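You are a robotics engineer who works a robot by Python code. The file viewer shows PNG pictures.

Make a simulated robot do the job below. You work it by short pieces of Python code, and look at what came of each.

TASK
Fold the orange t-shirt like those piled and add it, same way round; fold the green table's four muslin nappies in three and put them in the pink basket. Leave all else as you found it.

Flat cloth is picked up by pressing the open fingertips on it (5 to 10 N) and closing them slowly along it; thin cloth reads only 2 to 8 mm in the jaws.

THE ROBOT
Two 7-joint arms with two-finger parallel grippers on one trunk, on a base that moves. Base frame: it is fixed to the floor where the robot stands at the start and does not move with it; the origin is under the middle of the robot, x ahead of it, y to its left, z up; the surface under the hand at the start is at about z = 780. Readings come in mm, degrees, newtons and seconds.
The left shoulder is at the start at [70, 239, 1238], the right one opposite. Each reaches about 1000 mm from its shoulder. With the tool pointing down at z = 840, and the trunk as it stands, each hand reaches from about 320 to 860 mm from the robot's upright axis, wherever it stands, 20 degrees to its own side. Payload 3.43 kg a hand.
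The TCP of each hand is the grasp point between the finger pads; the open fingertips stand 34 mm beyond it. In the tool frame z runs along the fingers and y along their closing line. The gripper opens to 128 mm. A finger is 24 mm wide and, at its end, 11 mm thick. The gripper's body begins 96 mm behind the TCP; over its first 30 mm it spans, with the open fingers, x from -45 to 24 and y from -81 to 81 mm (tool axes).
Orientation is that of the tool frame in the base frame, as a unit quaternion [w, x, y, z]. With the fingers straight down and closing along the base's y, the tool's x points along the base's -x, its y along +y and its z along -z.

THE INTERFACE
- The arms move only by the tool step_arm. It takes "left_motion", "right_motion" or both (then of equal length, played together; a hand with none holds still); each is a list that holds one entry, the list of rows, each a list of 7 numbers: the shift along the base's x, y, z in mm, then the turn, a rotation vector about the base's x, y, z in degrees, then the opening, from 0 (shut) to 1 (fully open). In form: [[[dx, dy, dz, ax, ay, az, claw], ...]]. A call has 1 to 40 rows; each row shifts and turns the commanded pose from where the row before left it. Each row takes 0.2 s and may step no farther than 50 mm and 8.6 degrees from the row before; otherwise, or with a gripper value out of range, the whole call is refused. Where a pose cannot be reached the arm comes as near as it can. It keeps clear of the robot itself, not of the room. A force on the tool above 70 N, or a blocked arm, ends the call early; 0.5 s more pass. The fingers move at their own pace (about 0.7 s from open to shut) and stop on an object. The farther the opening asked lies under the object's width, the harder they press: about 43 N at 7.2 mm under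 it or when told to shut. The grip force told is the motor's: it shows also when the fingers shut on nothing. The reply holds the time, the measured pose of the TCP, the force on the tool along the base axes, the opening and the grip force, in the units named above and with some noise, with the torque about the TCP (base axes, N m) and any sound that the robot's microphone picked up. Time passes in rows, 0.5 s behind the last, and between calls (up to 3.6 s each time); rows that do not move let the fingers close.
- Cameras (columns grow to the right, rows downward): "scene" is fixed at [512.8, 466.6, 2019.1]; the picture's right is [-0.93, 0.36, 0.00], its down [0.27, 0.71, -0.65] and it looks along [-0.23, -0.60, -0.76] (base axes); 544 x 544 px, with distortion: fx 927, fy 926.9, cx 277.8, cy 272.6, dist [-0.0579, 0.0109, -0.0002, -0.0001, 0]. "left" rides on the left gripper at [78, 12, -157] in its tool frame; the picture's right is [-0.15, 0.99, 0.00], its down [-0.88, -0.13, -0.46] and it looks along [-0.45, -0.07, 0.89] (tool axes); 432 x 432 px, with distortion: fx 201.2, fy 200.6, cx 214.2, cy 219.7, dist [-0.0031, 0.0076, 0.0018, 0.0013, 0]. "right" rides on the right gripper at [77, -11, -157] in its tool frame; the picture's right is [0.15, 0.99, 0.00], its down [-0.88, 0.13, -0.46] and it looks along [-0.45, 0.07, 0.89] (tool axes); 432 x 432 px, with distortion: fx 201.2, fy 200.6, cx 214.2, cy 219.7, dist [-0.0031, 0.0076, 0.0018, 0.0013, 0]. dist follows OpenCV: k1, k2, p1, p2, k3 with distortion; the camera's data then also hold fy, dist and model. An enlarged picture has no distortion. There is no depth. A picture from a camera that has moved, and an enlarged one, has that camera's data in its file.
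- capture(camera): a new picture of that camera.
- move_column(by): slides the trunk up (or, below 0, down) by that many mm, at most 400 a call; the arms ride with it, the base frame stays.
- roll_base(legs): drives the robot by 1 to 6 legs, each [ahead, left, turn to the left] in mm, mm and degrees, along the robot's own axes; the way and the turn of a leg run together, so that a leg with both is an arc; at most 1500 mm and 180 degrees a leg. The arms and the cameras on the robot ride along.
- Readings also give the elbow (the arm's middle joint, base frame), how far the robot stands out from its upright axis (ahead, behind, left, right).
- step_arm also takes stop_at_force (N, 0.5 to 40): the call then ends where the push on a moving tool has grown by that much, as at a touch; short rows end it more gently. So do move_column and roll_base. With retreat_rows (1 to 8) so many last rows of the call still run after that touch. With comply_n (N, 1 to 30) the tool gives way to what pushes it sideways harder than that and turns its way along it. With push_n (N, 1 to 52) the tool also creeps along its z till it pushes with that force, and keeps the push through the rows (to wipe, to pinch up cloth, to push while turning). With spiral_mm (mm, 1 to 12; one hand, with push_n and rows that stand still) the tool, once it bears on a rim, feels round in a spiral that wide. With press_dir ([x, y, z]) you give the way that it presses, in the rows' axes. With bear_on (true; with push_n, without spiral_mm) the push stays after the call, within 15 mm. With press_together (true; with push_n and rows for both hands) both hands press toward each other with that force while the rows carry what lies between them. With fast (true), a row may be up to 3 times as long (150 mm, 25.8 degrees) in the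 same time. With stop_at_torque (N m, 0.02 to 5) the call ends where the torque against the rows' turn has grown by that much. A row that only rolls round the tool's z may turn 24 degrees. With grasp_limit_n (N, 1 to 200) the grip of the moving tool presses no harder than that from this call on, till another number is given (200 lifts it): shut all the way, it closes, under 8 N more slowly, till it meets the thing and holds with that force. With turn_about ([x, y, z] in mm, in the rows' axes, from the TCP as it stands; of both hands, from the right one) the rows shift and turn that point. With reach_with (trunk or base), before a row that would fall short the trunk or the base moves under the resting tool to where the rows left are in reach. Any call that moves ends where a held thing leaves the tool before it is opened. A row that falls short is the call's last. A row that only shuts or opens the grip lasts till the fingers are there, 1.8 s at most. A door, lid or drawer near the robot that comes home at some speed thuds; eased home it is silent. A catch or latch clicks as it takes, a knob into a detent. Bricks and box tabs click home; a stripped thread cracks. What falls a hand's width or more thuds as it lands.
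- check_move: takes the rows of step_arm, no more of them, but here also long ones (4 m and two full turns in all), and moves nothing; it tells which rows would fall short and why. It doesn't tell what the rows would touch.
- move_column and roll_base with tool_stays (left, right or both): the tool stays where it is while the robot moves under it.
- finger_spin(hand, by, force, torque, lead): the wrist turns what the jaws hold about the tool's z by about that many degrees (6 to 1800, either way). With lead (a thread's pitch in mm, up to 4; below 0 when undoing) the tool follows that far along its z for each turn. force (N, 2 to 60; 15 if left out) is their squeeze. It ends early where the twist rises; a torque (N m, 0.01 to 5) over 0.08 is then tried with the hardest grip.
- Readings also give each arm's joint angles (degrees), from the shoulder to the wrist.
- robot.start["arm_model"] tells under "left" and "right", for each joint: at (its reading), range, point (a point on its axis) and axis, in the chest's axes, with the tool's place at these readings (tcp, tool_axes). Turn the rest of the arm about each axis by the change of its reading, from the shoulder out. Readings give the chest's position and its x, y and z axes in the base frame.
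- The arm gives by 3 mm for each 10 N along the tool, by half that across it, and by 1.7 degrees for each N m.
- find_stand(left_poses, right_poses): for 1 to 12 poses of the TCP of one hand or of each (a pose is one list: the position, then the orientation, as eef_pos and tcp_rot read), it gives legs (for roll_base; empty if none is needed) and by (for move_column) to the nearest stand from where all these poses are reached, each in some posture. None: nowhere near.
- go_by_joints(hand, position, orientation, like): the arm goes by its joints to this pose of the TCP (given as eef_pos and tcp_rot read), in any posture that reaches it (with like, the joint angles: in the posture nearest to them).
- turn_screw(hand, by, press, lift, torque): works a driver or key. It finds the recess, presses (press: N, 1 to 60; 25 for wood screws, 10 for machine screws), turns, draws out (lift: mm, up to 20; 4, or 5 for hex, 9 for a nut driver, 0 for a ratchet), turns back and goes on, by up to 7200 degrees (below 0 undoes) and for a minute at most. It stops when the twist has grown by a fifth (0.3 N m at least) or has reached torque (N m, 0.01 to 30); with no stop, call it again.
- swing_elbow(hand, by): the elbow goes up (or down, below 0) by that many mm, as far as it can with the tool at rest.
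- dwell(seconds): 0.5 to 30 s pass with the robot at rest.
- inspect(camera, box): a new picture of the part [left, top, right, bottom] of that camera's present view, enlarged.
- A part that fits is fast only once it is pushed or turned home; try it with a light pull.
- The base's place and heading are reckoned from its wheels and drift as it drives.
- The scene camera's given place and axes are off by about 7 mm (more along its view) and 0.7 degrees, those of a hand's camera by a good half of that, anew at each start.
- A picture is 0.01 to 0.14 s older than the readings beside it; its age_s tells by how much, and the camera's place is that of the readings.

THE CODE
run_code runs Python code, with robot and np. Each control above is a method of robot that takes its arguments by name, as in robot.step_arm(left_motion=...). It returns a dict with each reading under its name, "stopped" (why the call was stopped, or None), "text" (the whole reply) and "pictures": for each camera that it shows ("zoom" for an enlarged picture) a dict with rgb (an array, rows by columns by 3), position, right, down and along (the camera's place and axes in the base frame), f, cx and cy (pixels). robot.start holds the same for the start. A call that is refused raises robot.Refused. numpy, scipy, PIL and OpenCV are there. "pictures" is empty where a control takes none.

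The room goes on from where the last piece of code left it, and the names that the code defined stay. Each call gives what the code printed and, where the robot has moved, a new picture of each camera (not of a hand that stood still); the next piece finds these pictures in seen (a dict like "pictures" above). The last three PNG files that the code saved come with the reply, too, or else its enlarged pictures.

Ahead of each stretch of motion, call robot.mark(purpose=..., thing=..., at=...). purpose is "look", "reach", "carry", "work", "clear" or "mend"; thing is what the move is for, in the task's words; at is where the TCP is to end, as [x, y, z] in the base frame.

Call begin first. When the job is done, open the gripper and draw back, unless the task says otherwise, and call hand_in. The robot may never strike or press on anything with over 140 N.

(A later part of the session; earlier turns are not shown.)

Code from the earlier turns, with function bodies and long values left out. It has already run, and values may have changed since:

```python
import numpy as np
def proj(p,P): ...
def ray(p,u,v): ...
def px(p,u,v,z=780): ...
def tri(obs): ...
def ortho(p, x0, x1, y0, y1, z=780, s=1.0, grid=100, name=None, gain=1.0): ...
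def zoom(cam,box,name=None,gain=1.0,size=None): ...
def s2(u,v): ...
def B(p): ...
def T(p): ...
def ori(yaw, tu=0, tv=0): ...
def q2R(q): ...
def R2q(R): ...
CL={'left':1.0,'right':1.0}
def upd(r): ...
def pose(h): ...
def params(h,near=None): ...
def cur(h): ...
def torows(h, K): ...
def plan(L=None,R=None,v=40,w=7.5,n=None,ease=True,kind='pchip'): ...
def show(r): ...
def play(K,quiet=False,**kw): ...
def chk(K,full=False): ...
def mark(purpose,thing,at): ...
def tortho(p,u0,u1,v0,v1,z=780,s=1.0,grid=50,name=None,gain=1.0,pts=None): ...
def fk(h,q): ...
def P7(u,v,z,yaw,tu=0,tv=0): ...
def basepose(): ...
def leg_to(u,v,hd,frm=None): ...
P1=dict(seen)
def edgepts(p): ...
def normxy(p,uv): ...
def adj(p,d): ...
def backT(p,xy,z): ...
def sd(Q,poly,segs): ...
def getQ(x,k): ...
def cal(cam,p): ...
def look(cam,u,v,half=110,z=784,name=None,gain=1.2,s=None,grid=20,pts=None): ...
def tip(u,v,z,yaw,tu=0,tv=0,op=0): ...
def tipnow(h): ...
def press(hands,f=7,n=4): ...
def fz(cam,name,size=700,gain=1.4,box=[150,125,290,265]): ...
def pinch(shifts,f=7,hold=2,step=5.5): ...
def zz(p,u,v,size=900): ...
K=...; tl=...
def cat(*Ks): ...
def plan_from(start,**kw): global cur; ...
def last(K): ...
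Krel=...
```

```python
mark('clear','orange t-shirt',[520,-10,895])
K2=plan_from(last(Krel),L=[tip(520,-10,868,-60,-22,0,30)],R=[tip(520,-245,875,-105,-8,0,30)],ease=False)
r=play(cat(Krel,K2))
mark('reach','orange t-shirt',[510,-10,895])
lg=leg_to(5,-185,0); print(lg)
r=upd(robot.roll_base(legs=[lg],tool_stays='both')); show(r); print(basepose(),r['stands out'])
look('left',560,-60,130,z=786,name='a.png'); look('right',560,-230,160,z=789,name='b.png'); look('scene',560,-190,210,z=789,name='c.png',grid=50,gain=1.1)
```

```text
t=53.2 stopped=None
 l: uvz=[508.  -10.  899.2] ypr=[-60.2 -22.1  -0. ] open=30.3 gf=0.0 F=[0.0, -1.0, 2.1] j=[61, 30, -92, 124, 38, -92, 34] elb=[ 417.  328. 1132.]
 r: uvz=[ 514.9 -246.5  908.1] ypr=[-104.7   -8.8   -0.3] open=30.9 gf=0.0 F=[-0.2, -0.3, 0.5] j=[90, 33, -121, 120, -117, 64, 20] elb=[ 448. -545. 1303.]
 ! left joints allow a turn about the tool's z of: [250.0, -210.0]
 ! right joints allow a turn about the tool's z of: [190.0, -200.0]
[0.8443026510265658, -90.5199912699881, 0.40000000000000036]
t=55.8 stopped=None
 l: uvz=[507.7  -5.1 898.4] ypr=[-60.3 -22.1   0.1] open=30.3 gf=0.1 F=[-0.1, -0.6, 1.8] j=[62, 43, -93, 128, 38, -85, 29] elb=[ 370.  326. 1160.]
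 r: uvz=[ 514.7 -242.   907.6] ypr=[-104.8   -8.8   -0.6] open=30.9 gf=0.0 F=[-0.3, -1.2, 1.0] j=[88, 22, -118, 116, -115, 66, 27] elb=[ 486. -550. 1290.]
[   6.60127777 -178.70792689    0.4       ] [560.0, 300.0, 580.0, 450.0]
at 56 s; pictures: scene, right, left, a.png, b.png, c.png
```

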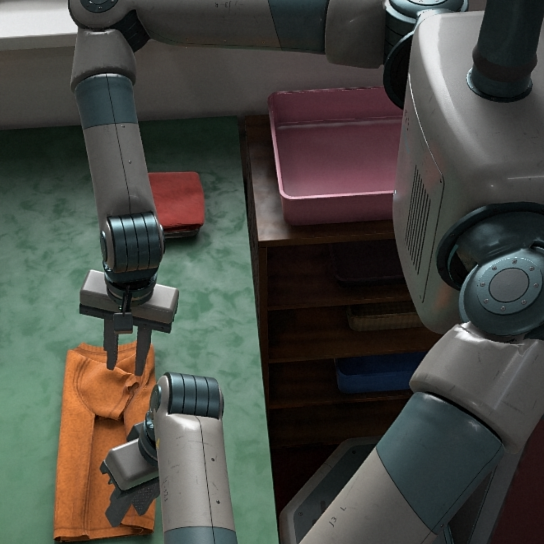

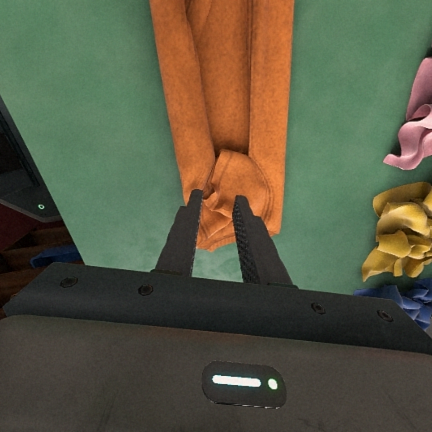

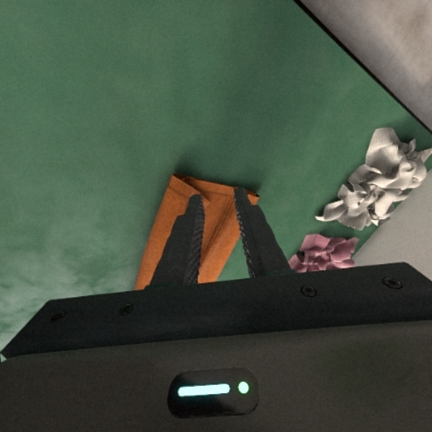

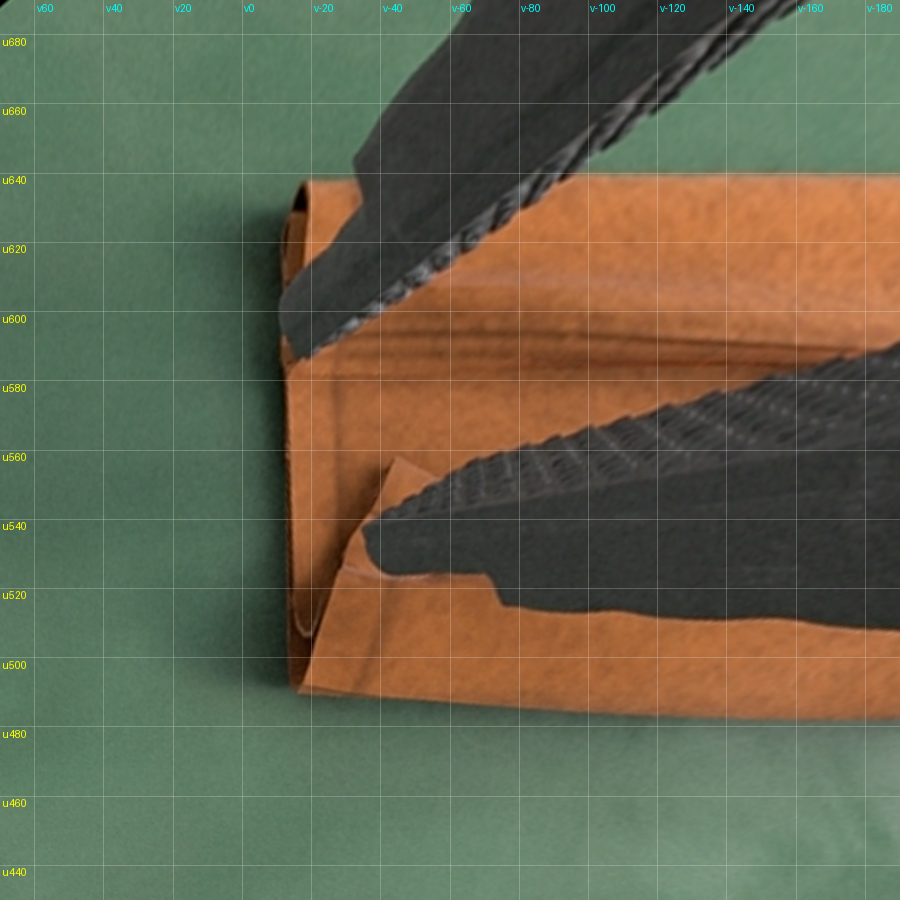

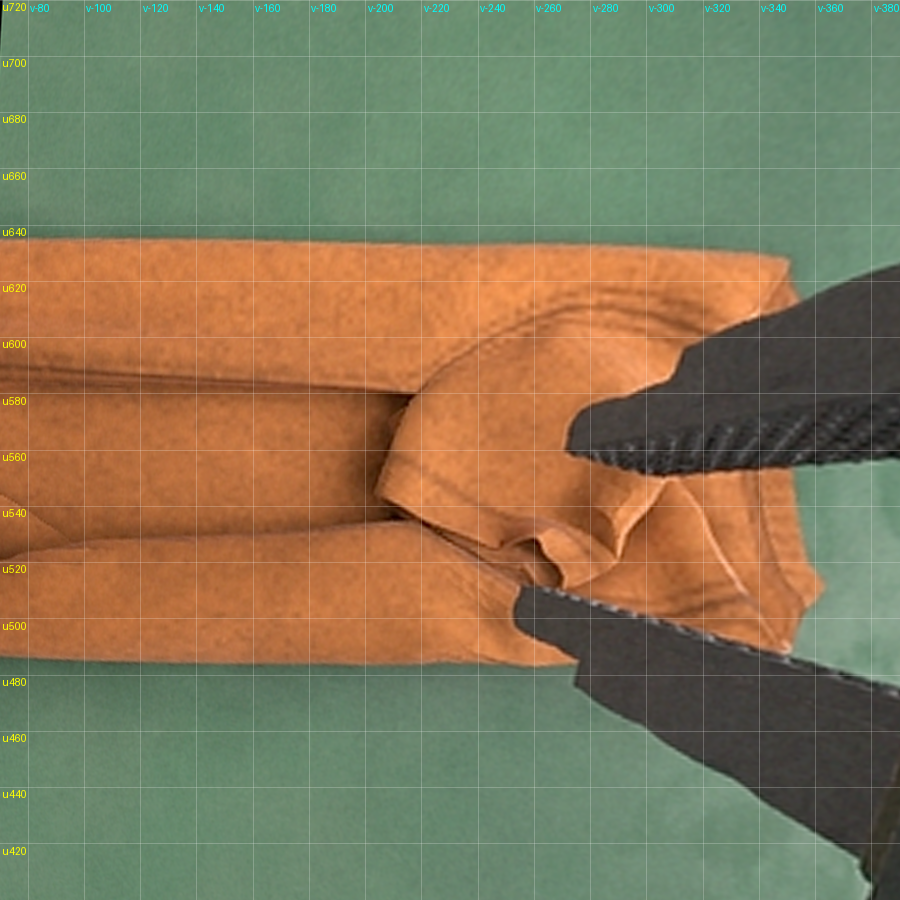

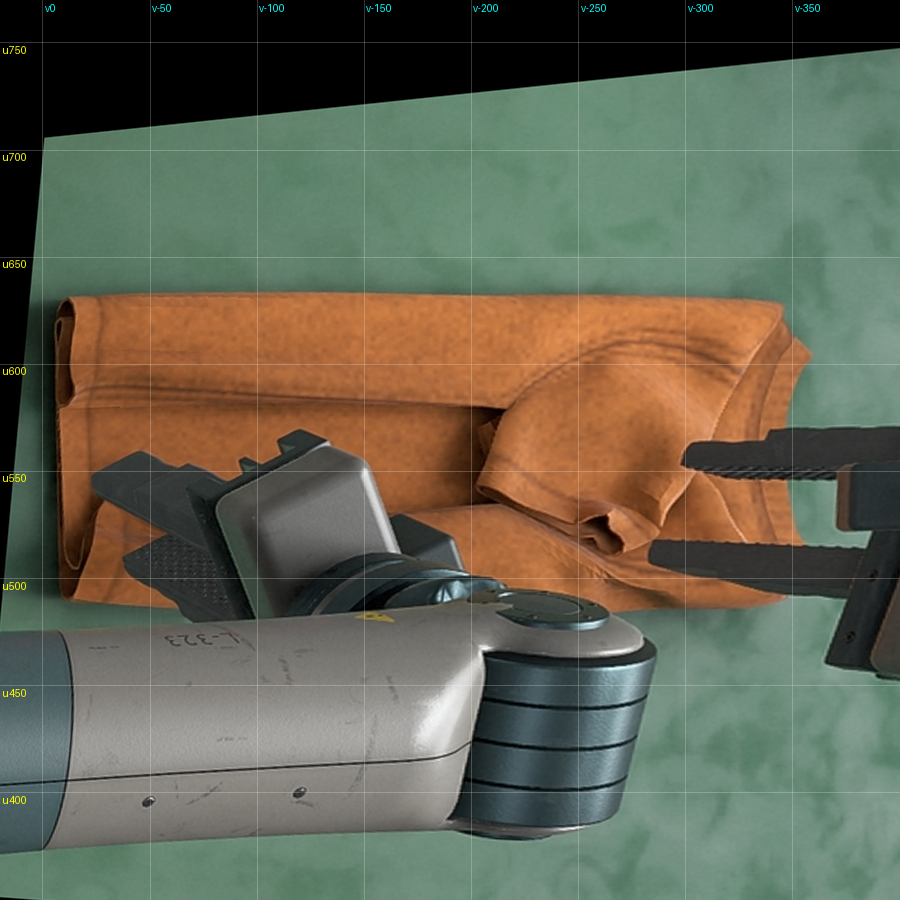

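```python
uL,uR=507,619
K1=plan(L=[tip(500,-10,858,-30,-10,0,34),tip(uL,-25,835,0,0,0,36)],R=[tip(600,-150,868,-145,0,0,34),tip(uR,-24,835,-180,0,0,34)])
K2=plan_from(last(K1),L=[tip(uL,-25,783,0,0,0,36),tip(uL,-43,783,0),tip(uL,-180,900,0,0,-18),tip(uL,-317,812,0,0,-35),tip(uL,-345,850,0,0,-35,20)],
       R=[tip(uR,-24,783,-180,0,0,36),tip(uR,-43,783,-180),tip(uR,-180,900,-180,0,-18),tip(uR,-317,812,-180,0,-35),tip(uR,-345,850,-180,0,-35,20)])
r=chk(cat(K1,K2))
```

```text
check 27 rows: left hand would fall short: row 24, 25, 26 (row 24: the arm would meet the robot's body; short by 10.0 mm and 1.0 degrees; no clear posture reaches the last pose from here; it does with the base -71.0 mm ahead and -71.0 to the left and the trunk moved by -300.0; with reach_with the robot looks for a place from which the rows are in reach)
at 56 s; pictures: scene
```

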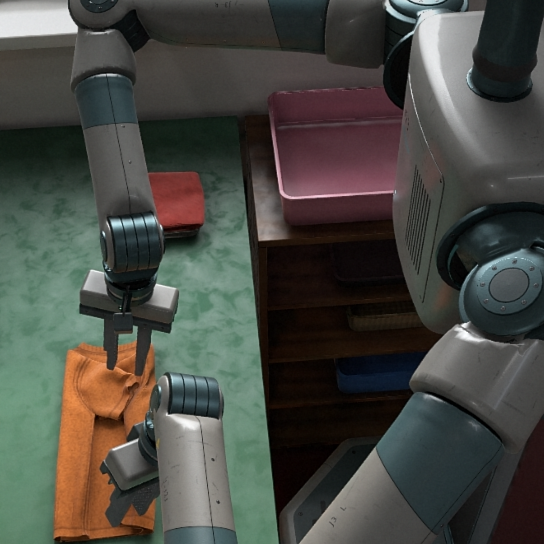

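```python
for tl in (28,22):
    K2=plan_from(last(K1),L=[tip(uL,-25,783,0,0,0,36),tip(uL,-43,783,0),tip(uL,-180,900,0,0,-18),tip(uL,-317,812,0,0,-tl),tip(uL,-340,850,0,0,-tl+8,20)],
       R=[tip(uR,-24,783,-180,0,0,36),tip(uR,-43,783,-180),tip(uR,-180,900,-180,0,-18),tip(uR,-317,812,-180,0,-tl),tip(uR,-340,850,-180,0,-tl+8,20)])
    r=chk(cat(K1,K2))
mark('reach','orange t-shirt',[uR,-24,869])
r=play(K1)
look('left',540,-40,90,z=786,name='a.png'); look('right',590,-40,90,z=786,name='b.png');
```

```text
check 27 rows: left hand would fall short: row 25 (row 25: the arm would meet the robot's body; short by 6.0 mm and 0.0 degrees; the last pose is in reach with the trunk moved by -450.0 mm; with reach_with the robot looks for a place from which the rows are in reach)
check 27 rows: every row is in reach
t=59.5 stopped=None
 l: uvz=[506.7 -26.4 869.2] ypr=[-0.1  0.1 -0.1] open=36.0 gf=0.1 F=[-0.6, -0.1, 0.3] j=[55, 36, -78, 113, 60, -92, 73] elb=[ 377.  286. 1114.]
 r: uvz=[619.3 -25.4 869.4] ypr=[-179.9   -0.2    0.3] open=34.0 gf=0.0 F=[0.2, -0.1, 0.5] j=[78, -10, -107, 59, -94, 71, 72] elb=[ 482. -316. 1220.]
 ! left joints allow a turn about the tool's z of: [140.0, -120.0]
 ! right joints allow a turn about the tool's z of: [100.0, -140.0]
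at 60 s; pictures: scene, right, left, a.png, b.png
```

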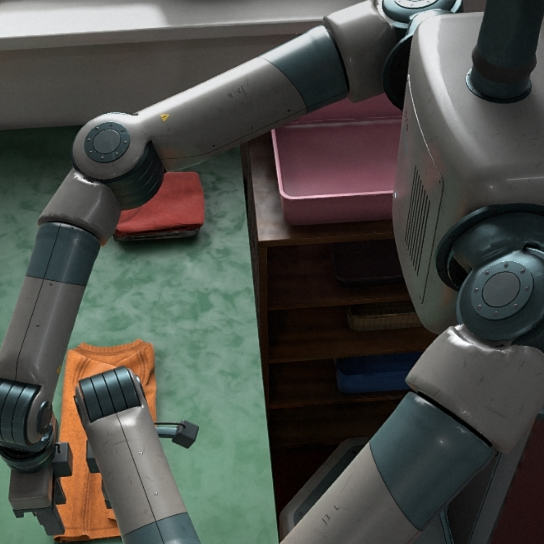

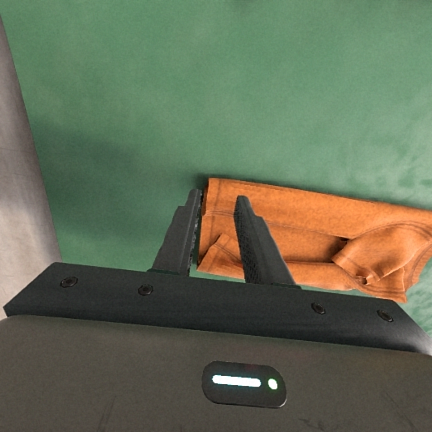

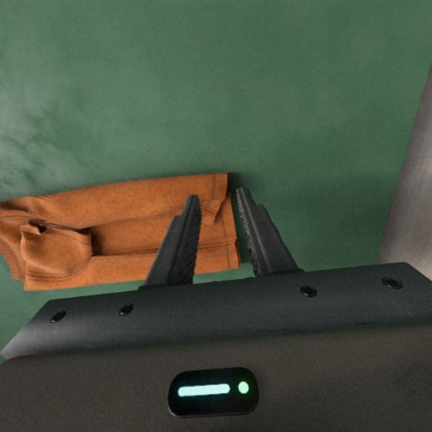

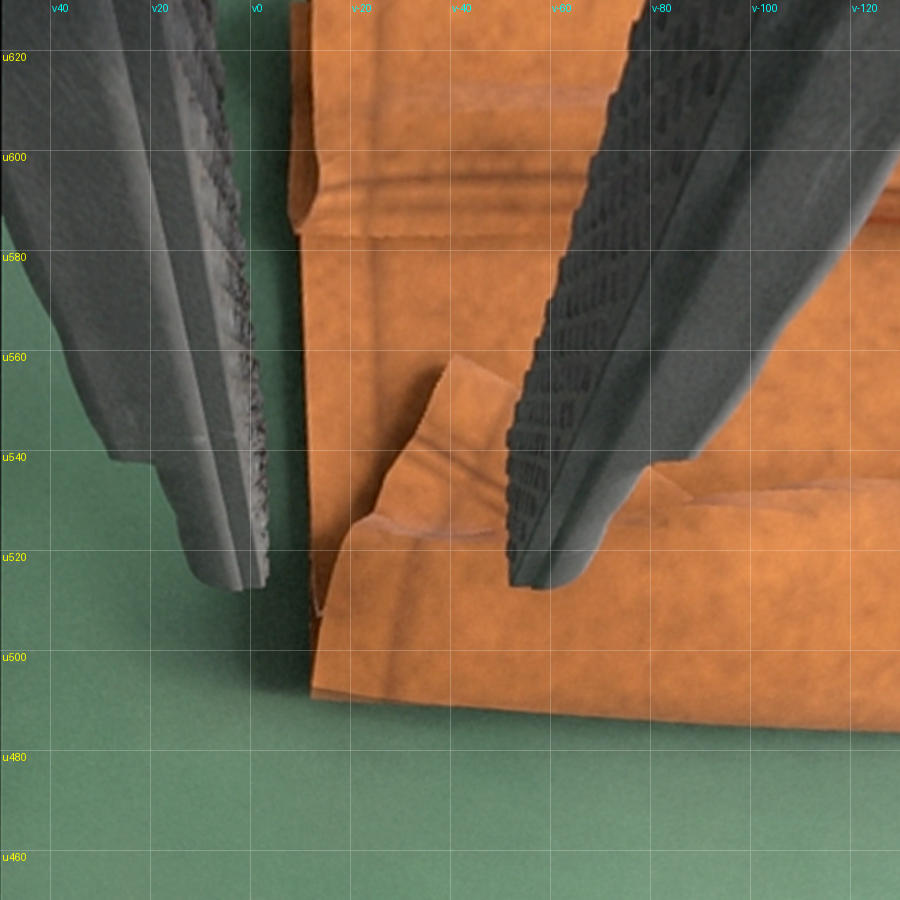

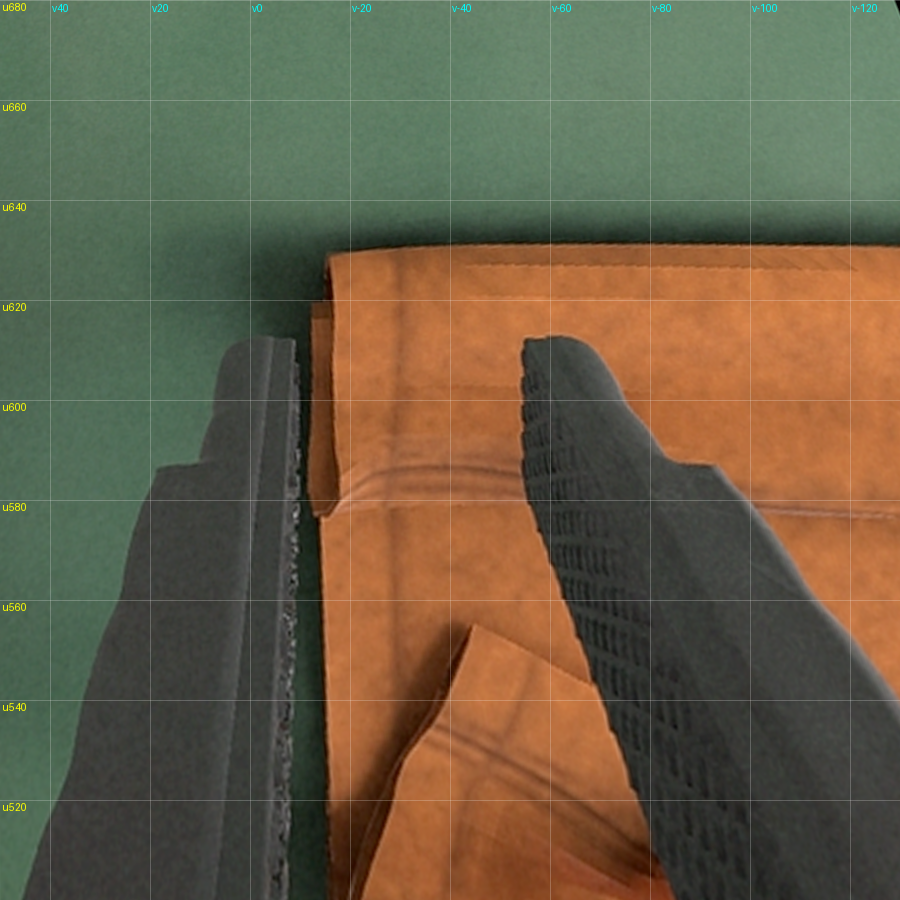

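```python
uL,uR=506,618
r=play(plan(L=[tip(uL,-25,786,0,0,4,36)],R=[tip(uR,-25,786,-180,0,4,35)],v=22),quiet=True)
r=play({h:np.array([cur(h)]*5) for h in ('left','right')},quiet=True,push_n=6)
print(tipnow('left'),tipnow('right'),r['left_force'],r['right_force'])
mark('work','orange t-shirt',[uR,-42,817])
r=pinch({'left':(0,-18),'right':(0,-18)},f=6); print(tipnow('left'),tipnow('right'))
fz('left','a.png'); fz('right','b.png')
```

```text
[505.77415896 -25.64521062 783.08508176] [617.88237558 -25.02781953 782.87652135] [-0.9, 0.7, 2.8] [0.3, -0.5, 3.5]
t=64.2 stopped=None
 l: uvz=[506.4 -39.5 817.7] ypr=[ 0.4 -0.4  3.9] open=4.4 gf=7.4 F=[2.4, 2.7, 5.5] j=[50, 35, -78, 108, 56, -84, 70] elb=[ 360.  280. 1085.]
 r: uvz=[617.3 -38.6 817.3] ypr=[-180.3    0.2    3.6] open=5.4 gf=6.5 F=[1.3, 3.8, 5.8] j=[73, -12, -110, 52, -95, 70, 69] elb=[ 468. -300. 1188.]
 ! left joints allow a turn about the tool's z of: [140.0, -140.0]
 ! right joints allow a turn about the tool's z of: [100.0, -140.0]
[506.62541046 -41.77808924 783.77862395] [617.20094086 -40.75403756 783.36778644]
at 64 s; pictures: scene, right, left, a.png, b.png
```

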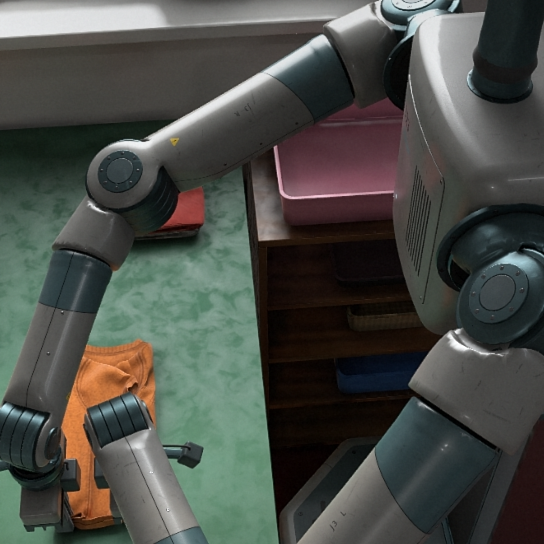

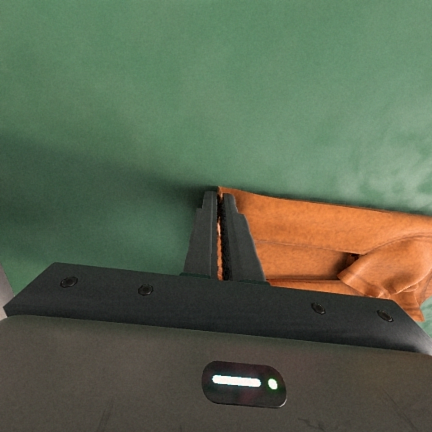

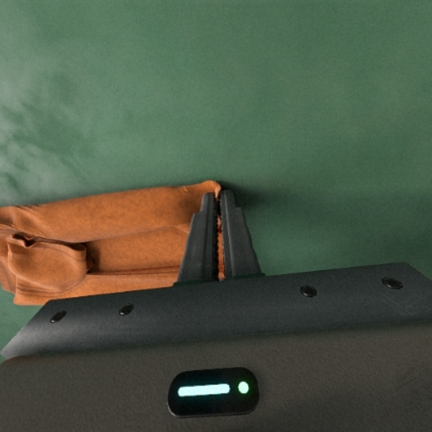

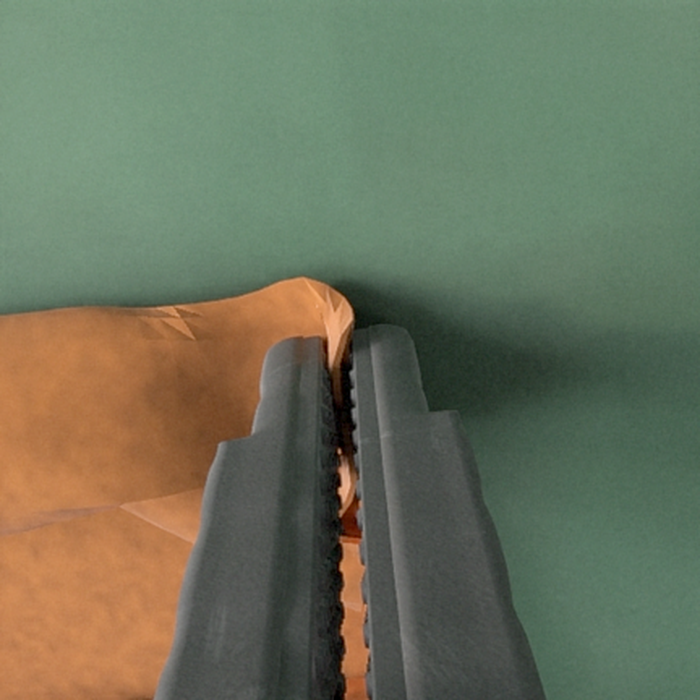

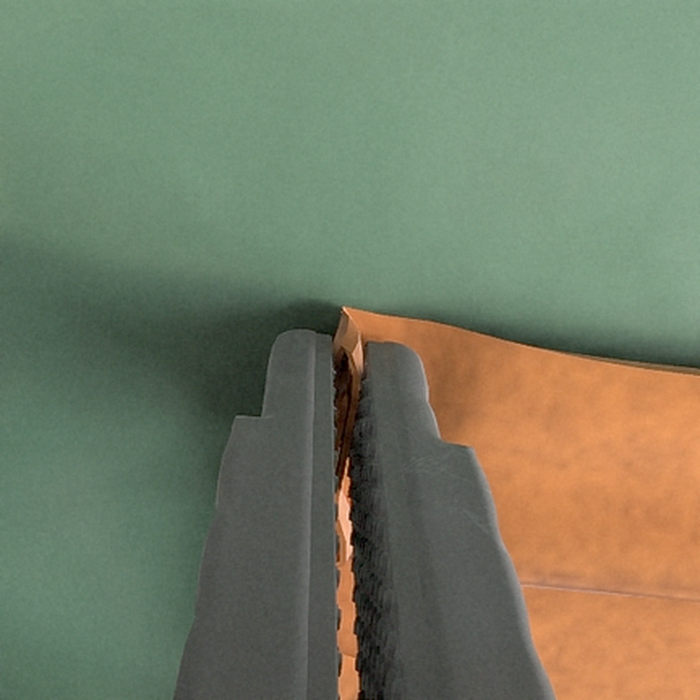

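```python
mark('work','orange t-shirt',[uR,-330,843])
K=plan(L=[tip(uL,-75,848,0,0,-4),tip(uL,-175,902,0,0,-14),tip(uL,-275,868,0,0,-21),tip(uL,-315,814,0,0,-23)],
       R=[tip(uR,-75,848,-180,0,-4),tip(uR,-175,902,-180,0,-14),tip(uR,-275,868,-180,0,-21),tip(uR,-315,814,-180,0,-23)],v=25)
K={h:np.vstack([cur(h),K[h]]) for h in K}
chk(K)
r=play(K); print(tipnow('left'),tipnow('right'))
look('left',540,-270,130,z=795,name='a.png'); look('right',580,-270,130,z=795,name='b.png'); look('scene',560,-260,150,z=795,name='c.png',grid=50,gain=1.1)
```

```text
check 19 rows: every row is in reach
t=69.2 stopped=None
 l: uvz=[ 505.5 -330.8  843. ] ypr=[ -0.3   0.6 -22.7] open=4.4 gf=6.8 F=[-1.9, -1.0, 2.2] j=[67, -18, -103, 62, 71, -98, 84] elb=[ 439. -102. 1160.]
 r: uvz=[ 618.1 -330.4  843.3] ypr=[-179.9   -0.2  -22.7] open=4.8 gf=4.5 F=[-1.2, 0.8, -0.9] j=[71, 38, -100, 89, -90, 50, 47] elb=[ 413. -658. 1197.]
 ! left joints allow a turn about the tool's z of: [140.0, -90.0]
 ! right joints allow a turn about the tool's z of: [120.0, -140.0]
[ 505.11986062 -317.61870813  811.6417635 ] [ 618.26933321 -317.30910723  811.94005258]
at 69 s; pictures: scene, right, left, a.png, b.png, c.png
```

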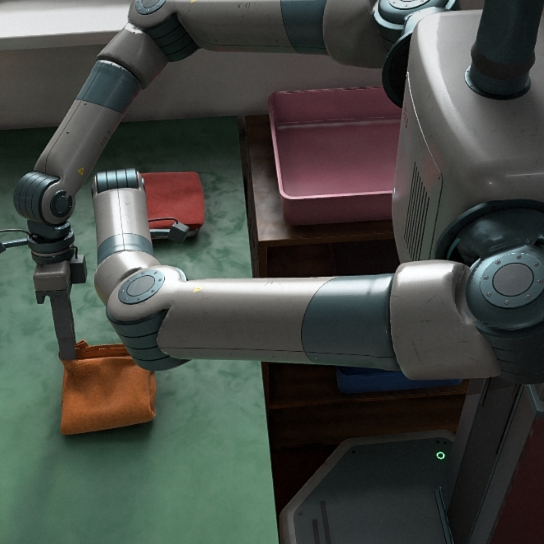

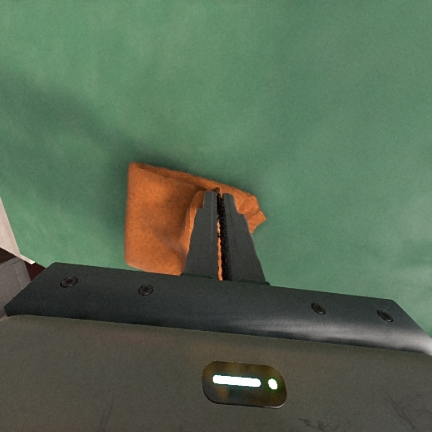

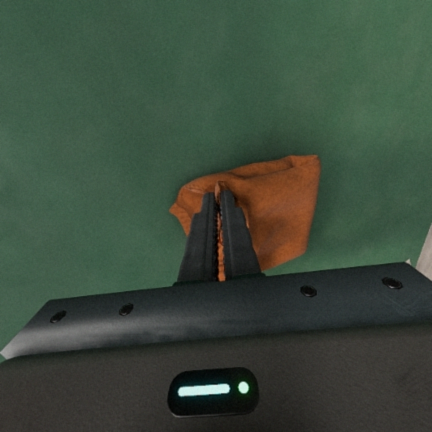

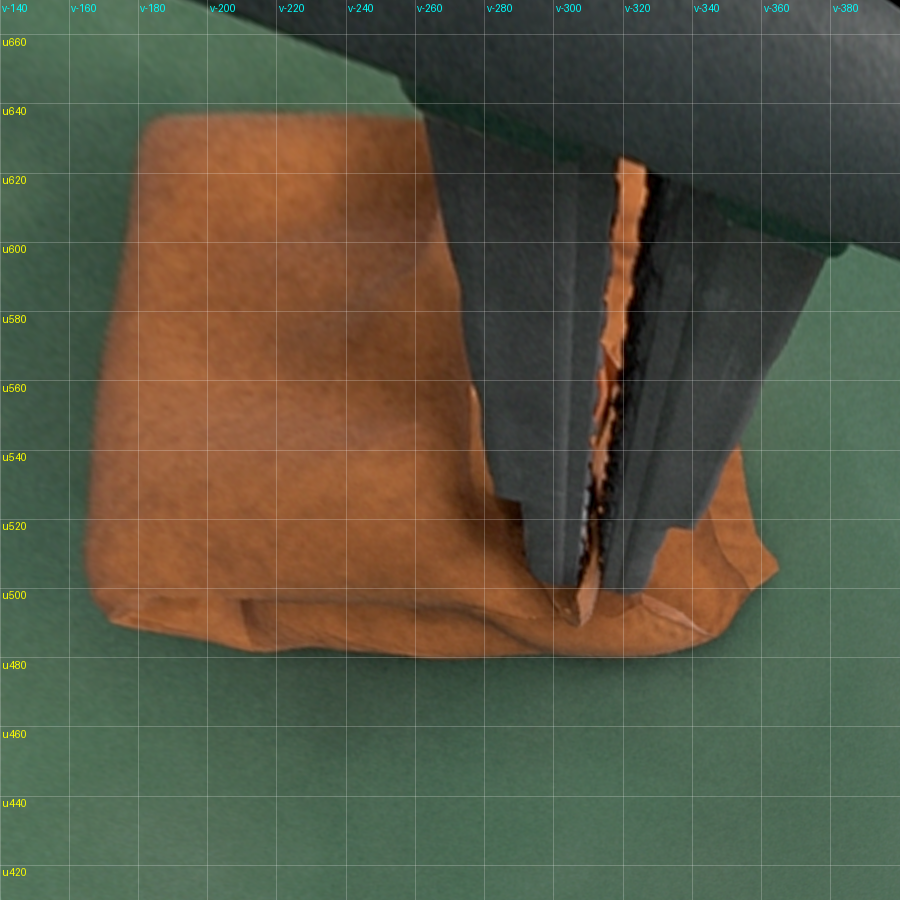

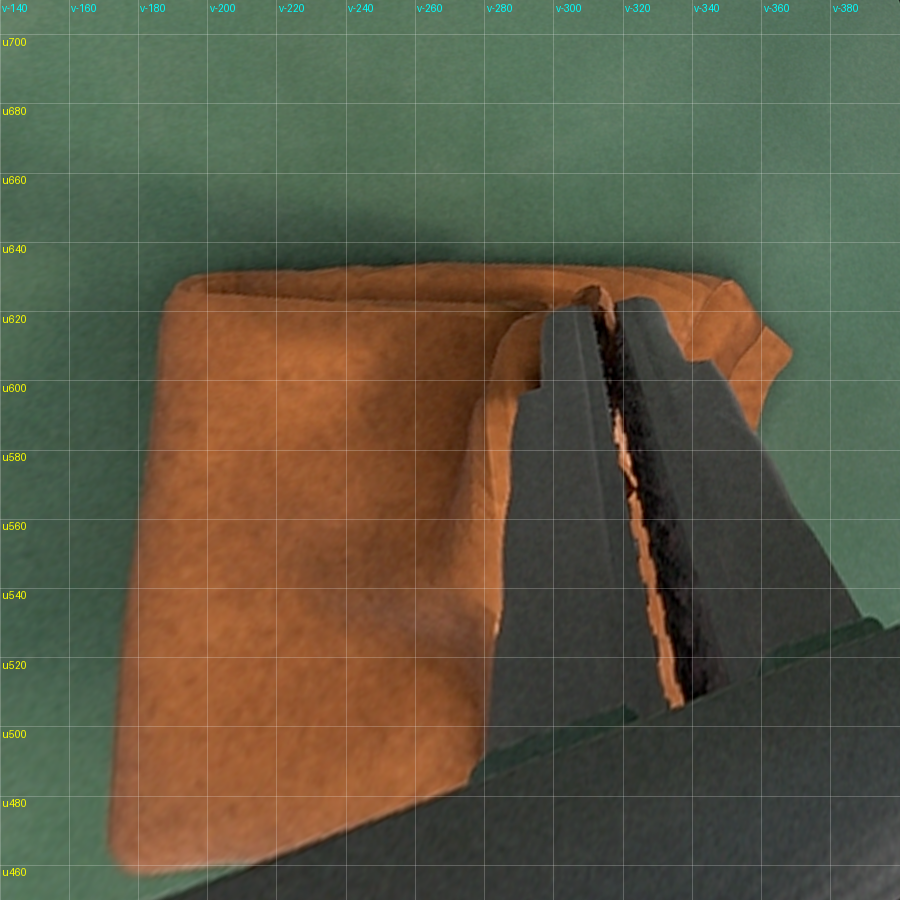

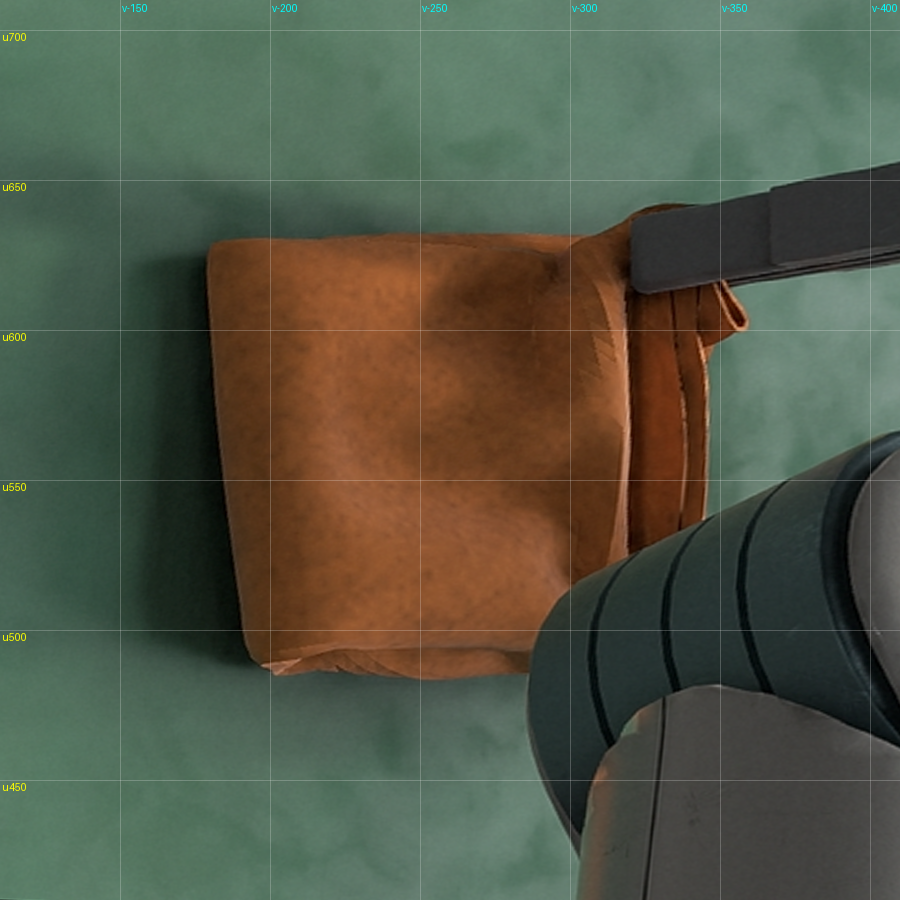

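```python
mark('clear','orange t-shirt',[558,-190,880])
def both(f): return {'left':np.array(f(uL,0)),'right':np.array(f(uR,-180))}
Krel=both(lambda u,y:[tip(u,-321,811,y,0,-22),tip(u,-323,811,y,0,-21,16),tip(u,-324,811,y,0,-20,16),tip(u,-327,812,y,0,-18,16),tip(u,-337,814,y,0,-14,16),tip(u,-348,819,y,0,-10,16),tip(u,-357,832,y,0,-6,16),tip(u,-358,855,y,0,-3,18)])
K2=plan_from(last(Krel),L=[tip(490,-250,900,-10,0,0,30),tip(470,40,900,-40,0,0,34)],R=[tip(622,-310,895,-180,0,0,30),tip(562,-192,850,-180,0,0,38)])
K=cat(Krel,K2); r=chk(K)
if 'every row' in r['text']:
    r=play(K)
    look('right',560,-260,130,z=795,name='b.png'); look('scene',560,-260,150,z=795,name='c.png',grid=50,gain=1.1)
```

```text
check 20 rows: every row is in reach
t=74.6 stopped=None
 l: uvz=[470.   40.  934.6] ypr=[-39.7  -0.1   0. ] open=34.3 gf=0.0 F=[-0.3, -0.1, 0.3] j=[77, 48, -100, 125, 71, -79, 40] elb=[ 376.  357. 1247.]
 r: uvz=[ 562.7 -192.8  884.3] ypr=[-1.801e+02  1.000e-01 -2.000e-01] open=36.7 gf=0.0 F=[0.3, 0.6, 0.1] j=[81, 16, -108, 95, -102, 70, 84] elb=[ 491. -504. 1242.]
 ! left joints allow a turn about the tool's z of: [220.0, -140.0]
 ! right joints allow a turn about the tool's z of: [90.0, -250.0]
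at 75 s; pictures: scene, right, left, b.png, c.png
```

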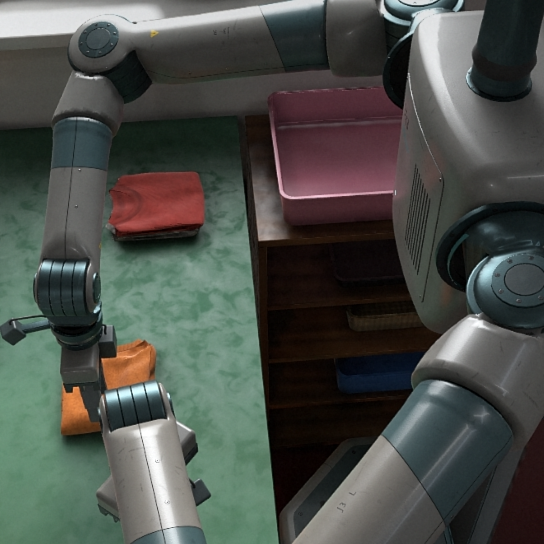

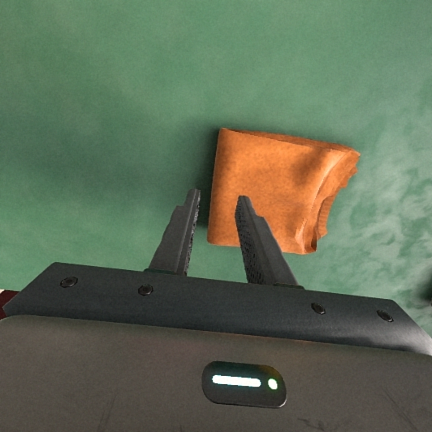

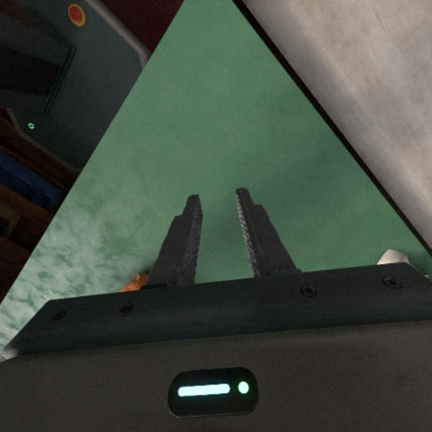

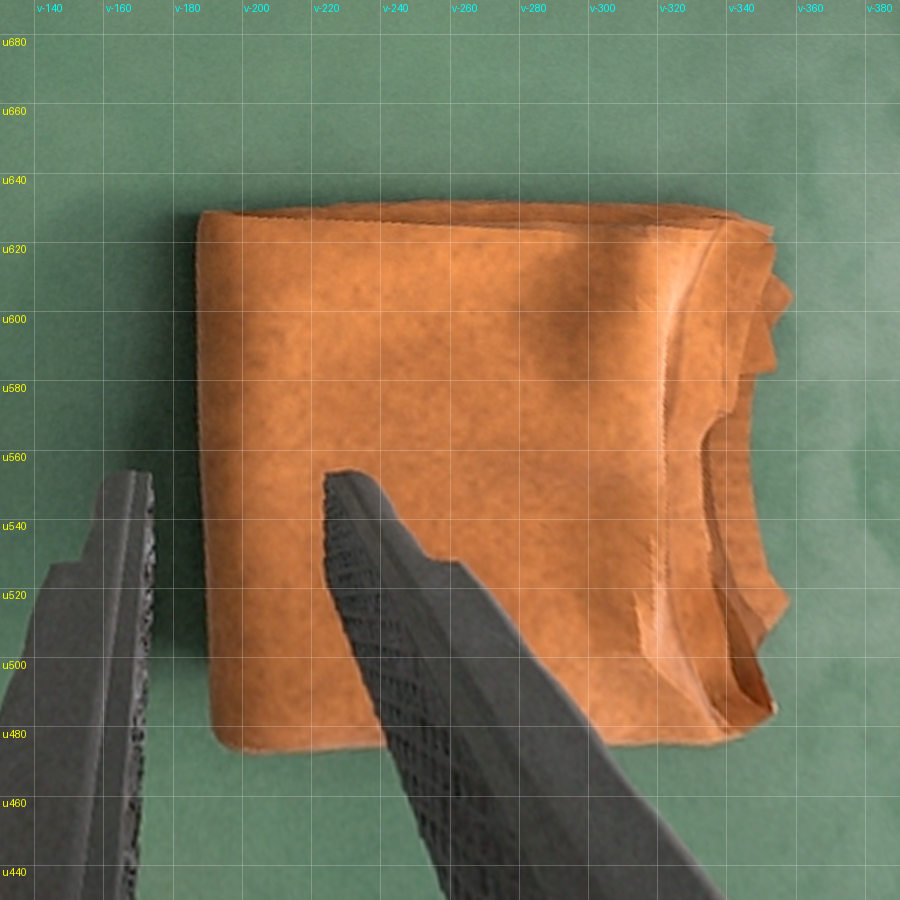

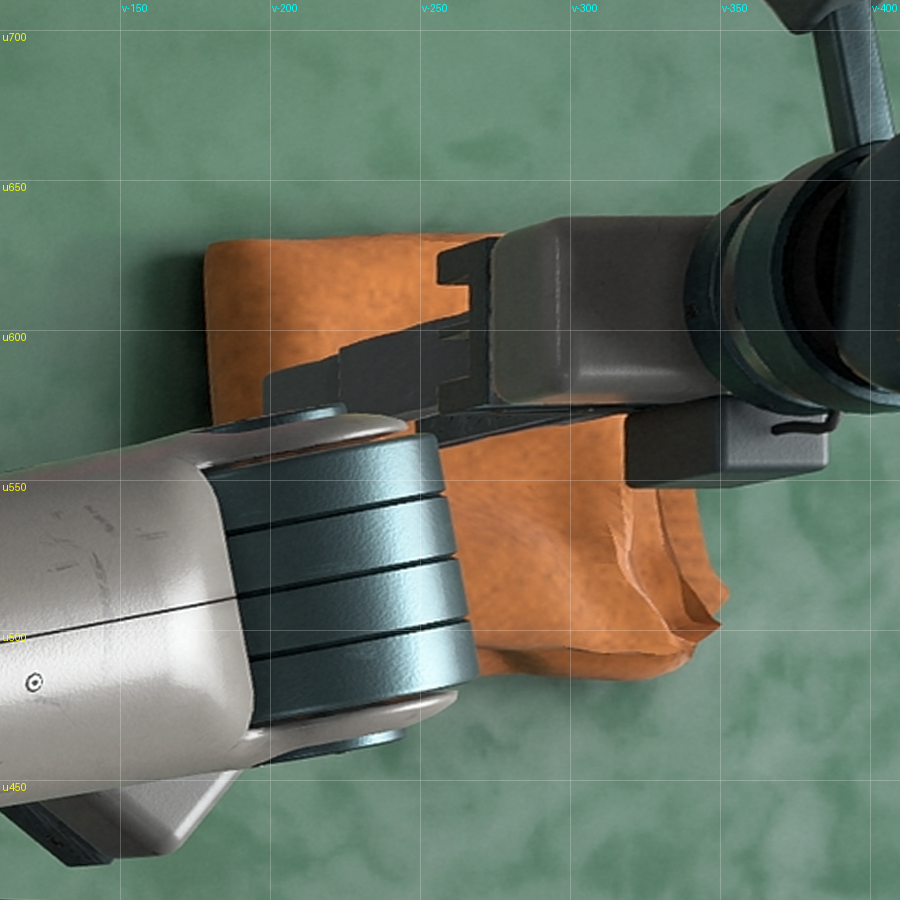

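```python
za=cal('scene',zoom('scene',[100,155,215,270],'a.png',1.3,700)); zr0=cal('right',P1['right'])
def r1(u,v): return (zr0,80+(u+.5)*110/900-.5,160+(v+.5)*110/900-.5)
for n,a,b in [('collar +v',(77,635),(607,826)),('shoulder +v',(215,735),(718,740)),('fold +v',(965,655),(708,262)),('fold -v',(915,172),(108,188))]:
    X,e=tri([zz(za,*a,1088),r1(*b)]); print(n,T(X).round(1),e)
for uv in [(77,635),(85,338),(215,735),(205,200),(965,655),(915,172),(986,450)]:
    print(uv,T(px(*zz(za,*uv,1088),z=806)).round())
print('base of grey',T(px(*zz(za,133,812,1088),z=781)).round())
def layK(tl,vp=-640):
    return [tip(557,-200,785,-180,0,12,38),tip(557,-215,785,-180,0,12),tip(557,-250,880,-180,0,5),tip(557,-340,985,-190,0,0),tip(570,-560,985,-255,-8,0),tip(545,vp,962,-270,-tl*.4),tip(480,vp,905,-270,-tl*.75),tip(420,vp,832,-270,-tl),tip(385,vp,860,-270,-tl,0,20)]
for tl in (45,35,25):
    r=chk(plan(R=layK(tl)))
```

```text
collar +v [ 566.9 -612.   811.5] [array([-0.1, -0.2]), array([ 0.1, -0.1])]
shoulder +v [ 538.8 -584.5  807.1] [array([4.3, 4.3]), array([-0.6,  0.8])]
fold +v [ 396.2 -589.5  812.7] [array([0.9, 0.6]), array([-0.1,  0.1])]
fold -v [ 400.3 -729.7  808.5] [array([3.2, 2.9]), array([-0.6,  0.6])]
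(77, 635) [ 568. -617.  806.]
(85, 338) [ 568. -700.  806.]
(215, 735) [ 541. -588.  806.]
(205, 200) [ 545. -739.  806.]
(965, 655) [ 397. -596.  806.]
(915, 172) [ 401. -734.  806.]
(986, 450) [ 390. -652.  806.]
base of grey [ 560. -593.  781.]
check 30 rows: every row is in reach
check 30 rows: every row is in reach
check 30 rows: every row is in reach
at 75 s; pictures: scene, a.png
```

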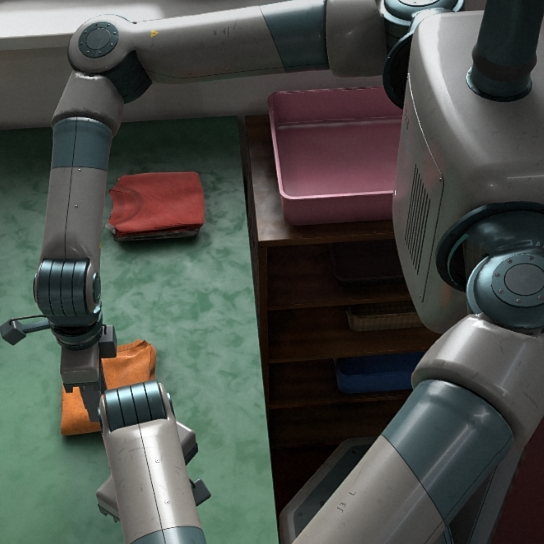

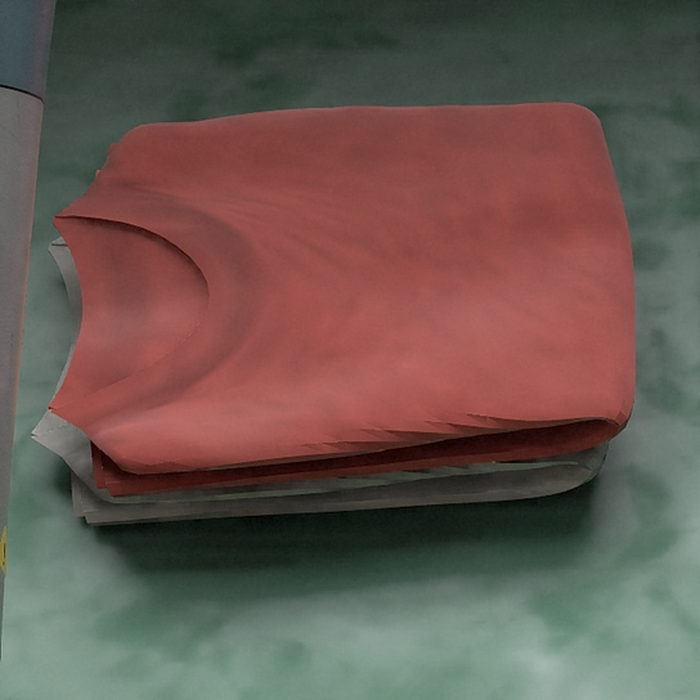

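```python
def pinch(shifts,f=7,hold=2,step=5.5,**kw):
    K={}; o=max(CL[h]*128 for h in shifts); n=int(np.ceil((o-9)/step))
    for h,sft in shifts.items():
        c=cur(h); rows=[]
        ops=list(np.linspace(c[6],9,n+1)[1:])+[0.0]*(1+hold)
        for op in ops:
            s=1-op/c[6]; k=c.copy(); k[0]+=sft[0]*s; k[1]+=sft[1]*s; k[6]=op; rows.append(k)
        K[h]=np.array(rows)
    return play(K,push_n=f,**kw)
mark('reach','orange t-shirt',[558,-194,820])
r=play(plan(R=[tip(558,-197,787,-180,0,5,40)],v=22),quiet=True)
r=play({'right':np.array([cur('right')]*5)},quiet=True,push_n=6)
print(tipnow('right'),r['right_force'])
r=pinch({'right':(0,-19)},f=6); print(tipnow('right'))
fz('right','b.png',800,box=[150,110,390,300]); zoom('scene',[30,310,190,470],'c.png',1.1,800);
```

```text
[ 557.95538771 -196.50779685  785.83327377] [0.9, -0.1, 4.9]
t=79.1 stopped=None
 l: uvz=[469.7  40.2 934.7] ypr=[-39.7  -0.2   0. ] open=34.3 gf=0.1 F=[0.0, 0.0, 0.1] j=[77, 48, -100, 125, 71, -79, 40] elb=[ 376.  356. 1247.]
 r: uvz=[ 557.7 -210.3  820.7] ypr=[-179.9    0.     4.9] open=5.8 gf=33.9 F=[1.5, 4.1, 5.4] j=[76, 13, -112, 90, -106, 70, 83] elb=[ 485. -488. 1206.]
 ! right joints allow a turn about the tool's z of: [130.0, -250.0]
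[ 557.6753132  -213.15411893  786.8223847 ]
at 79 s; pictures: scene, right, b.png, c.png
```

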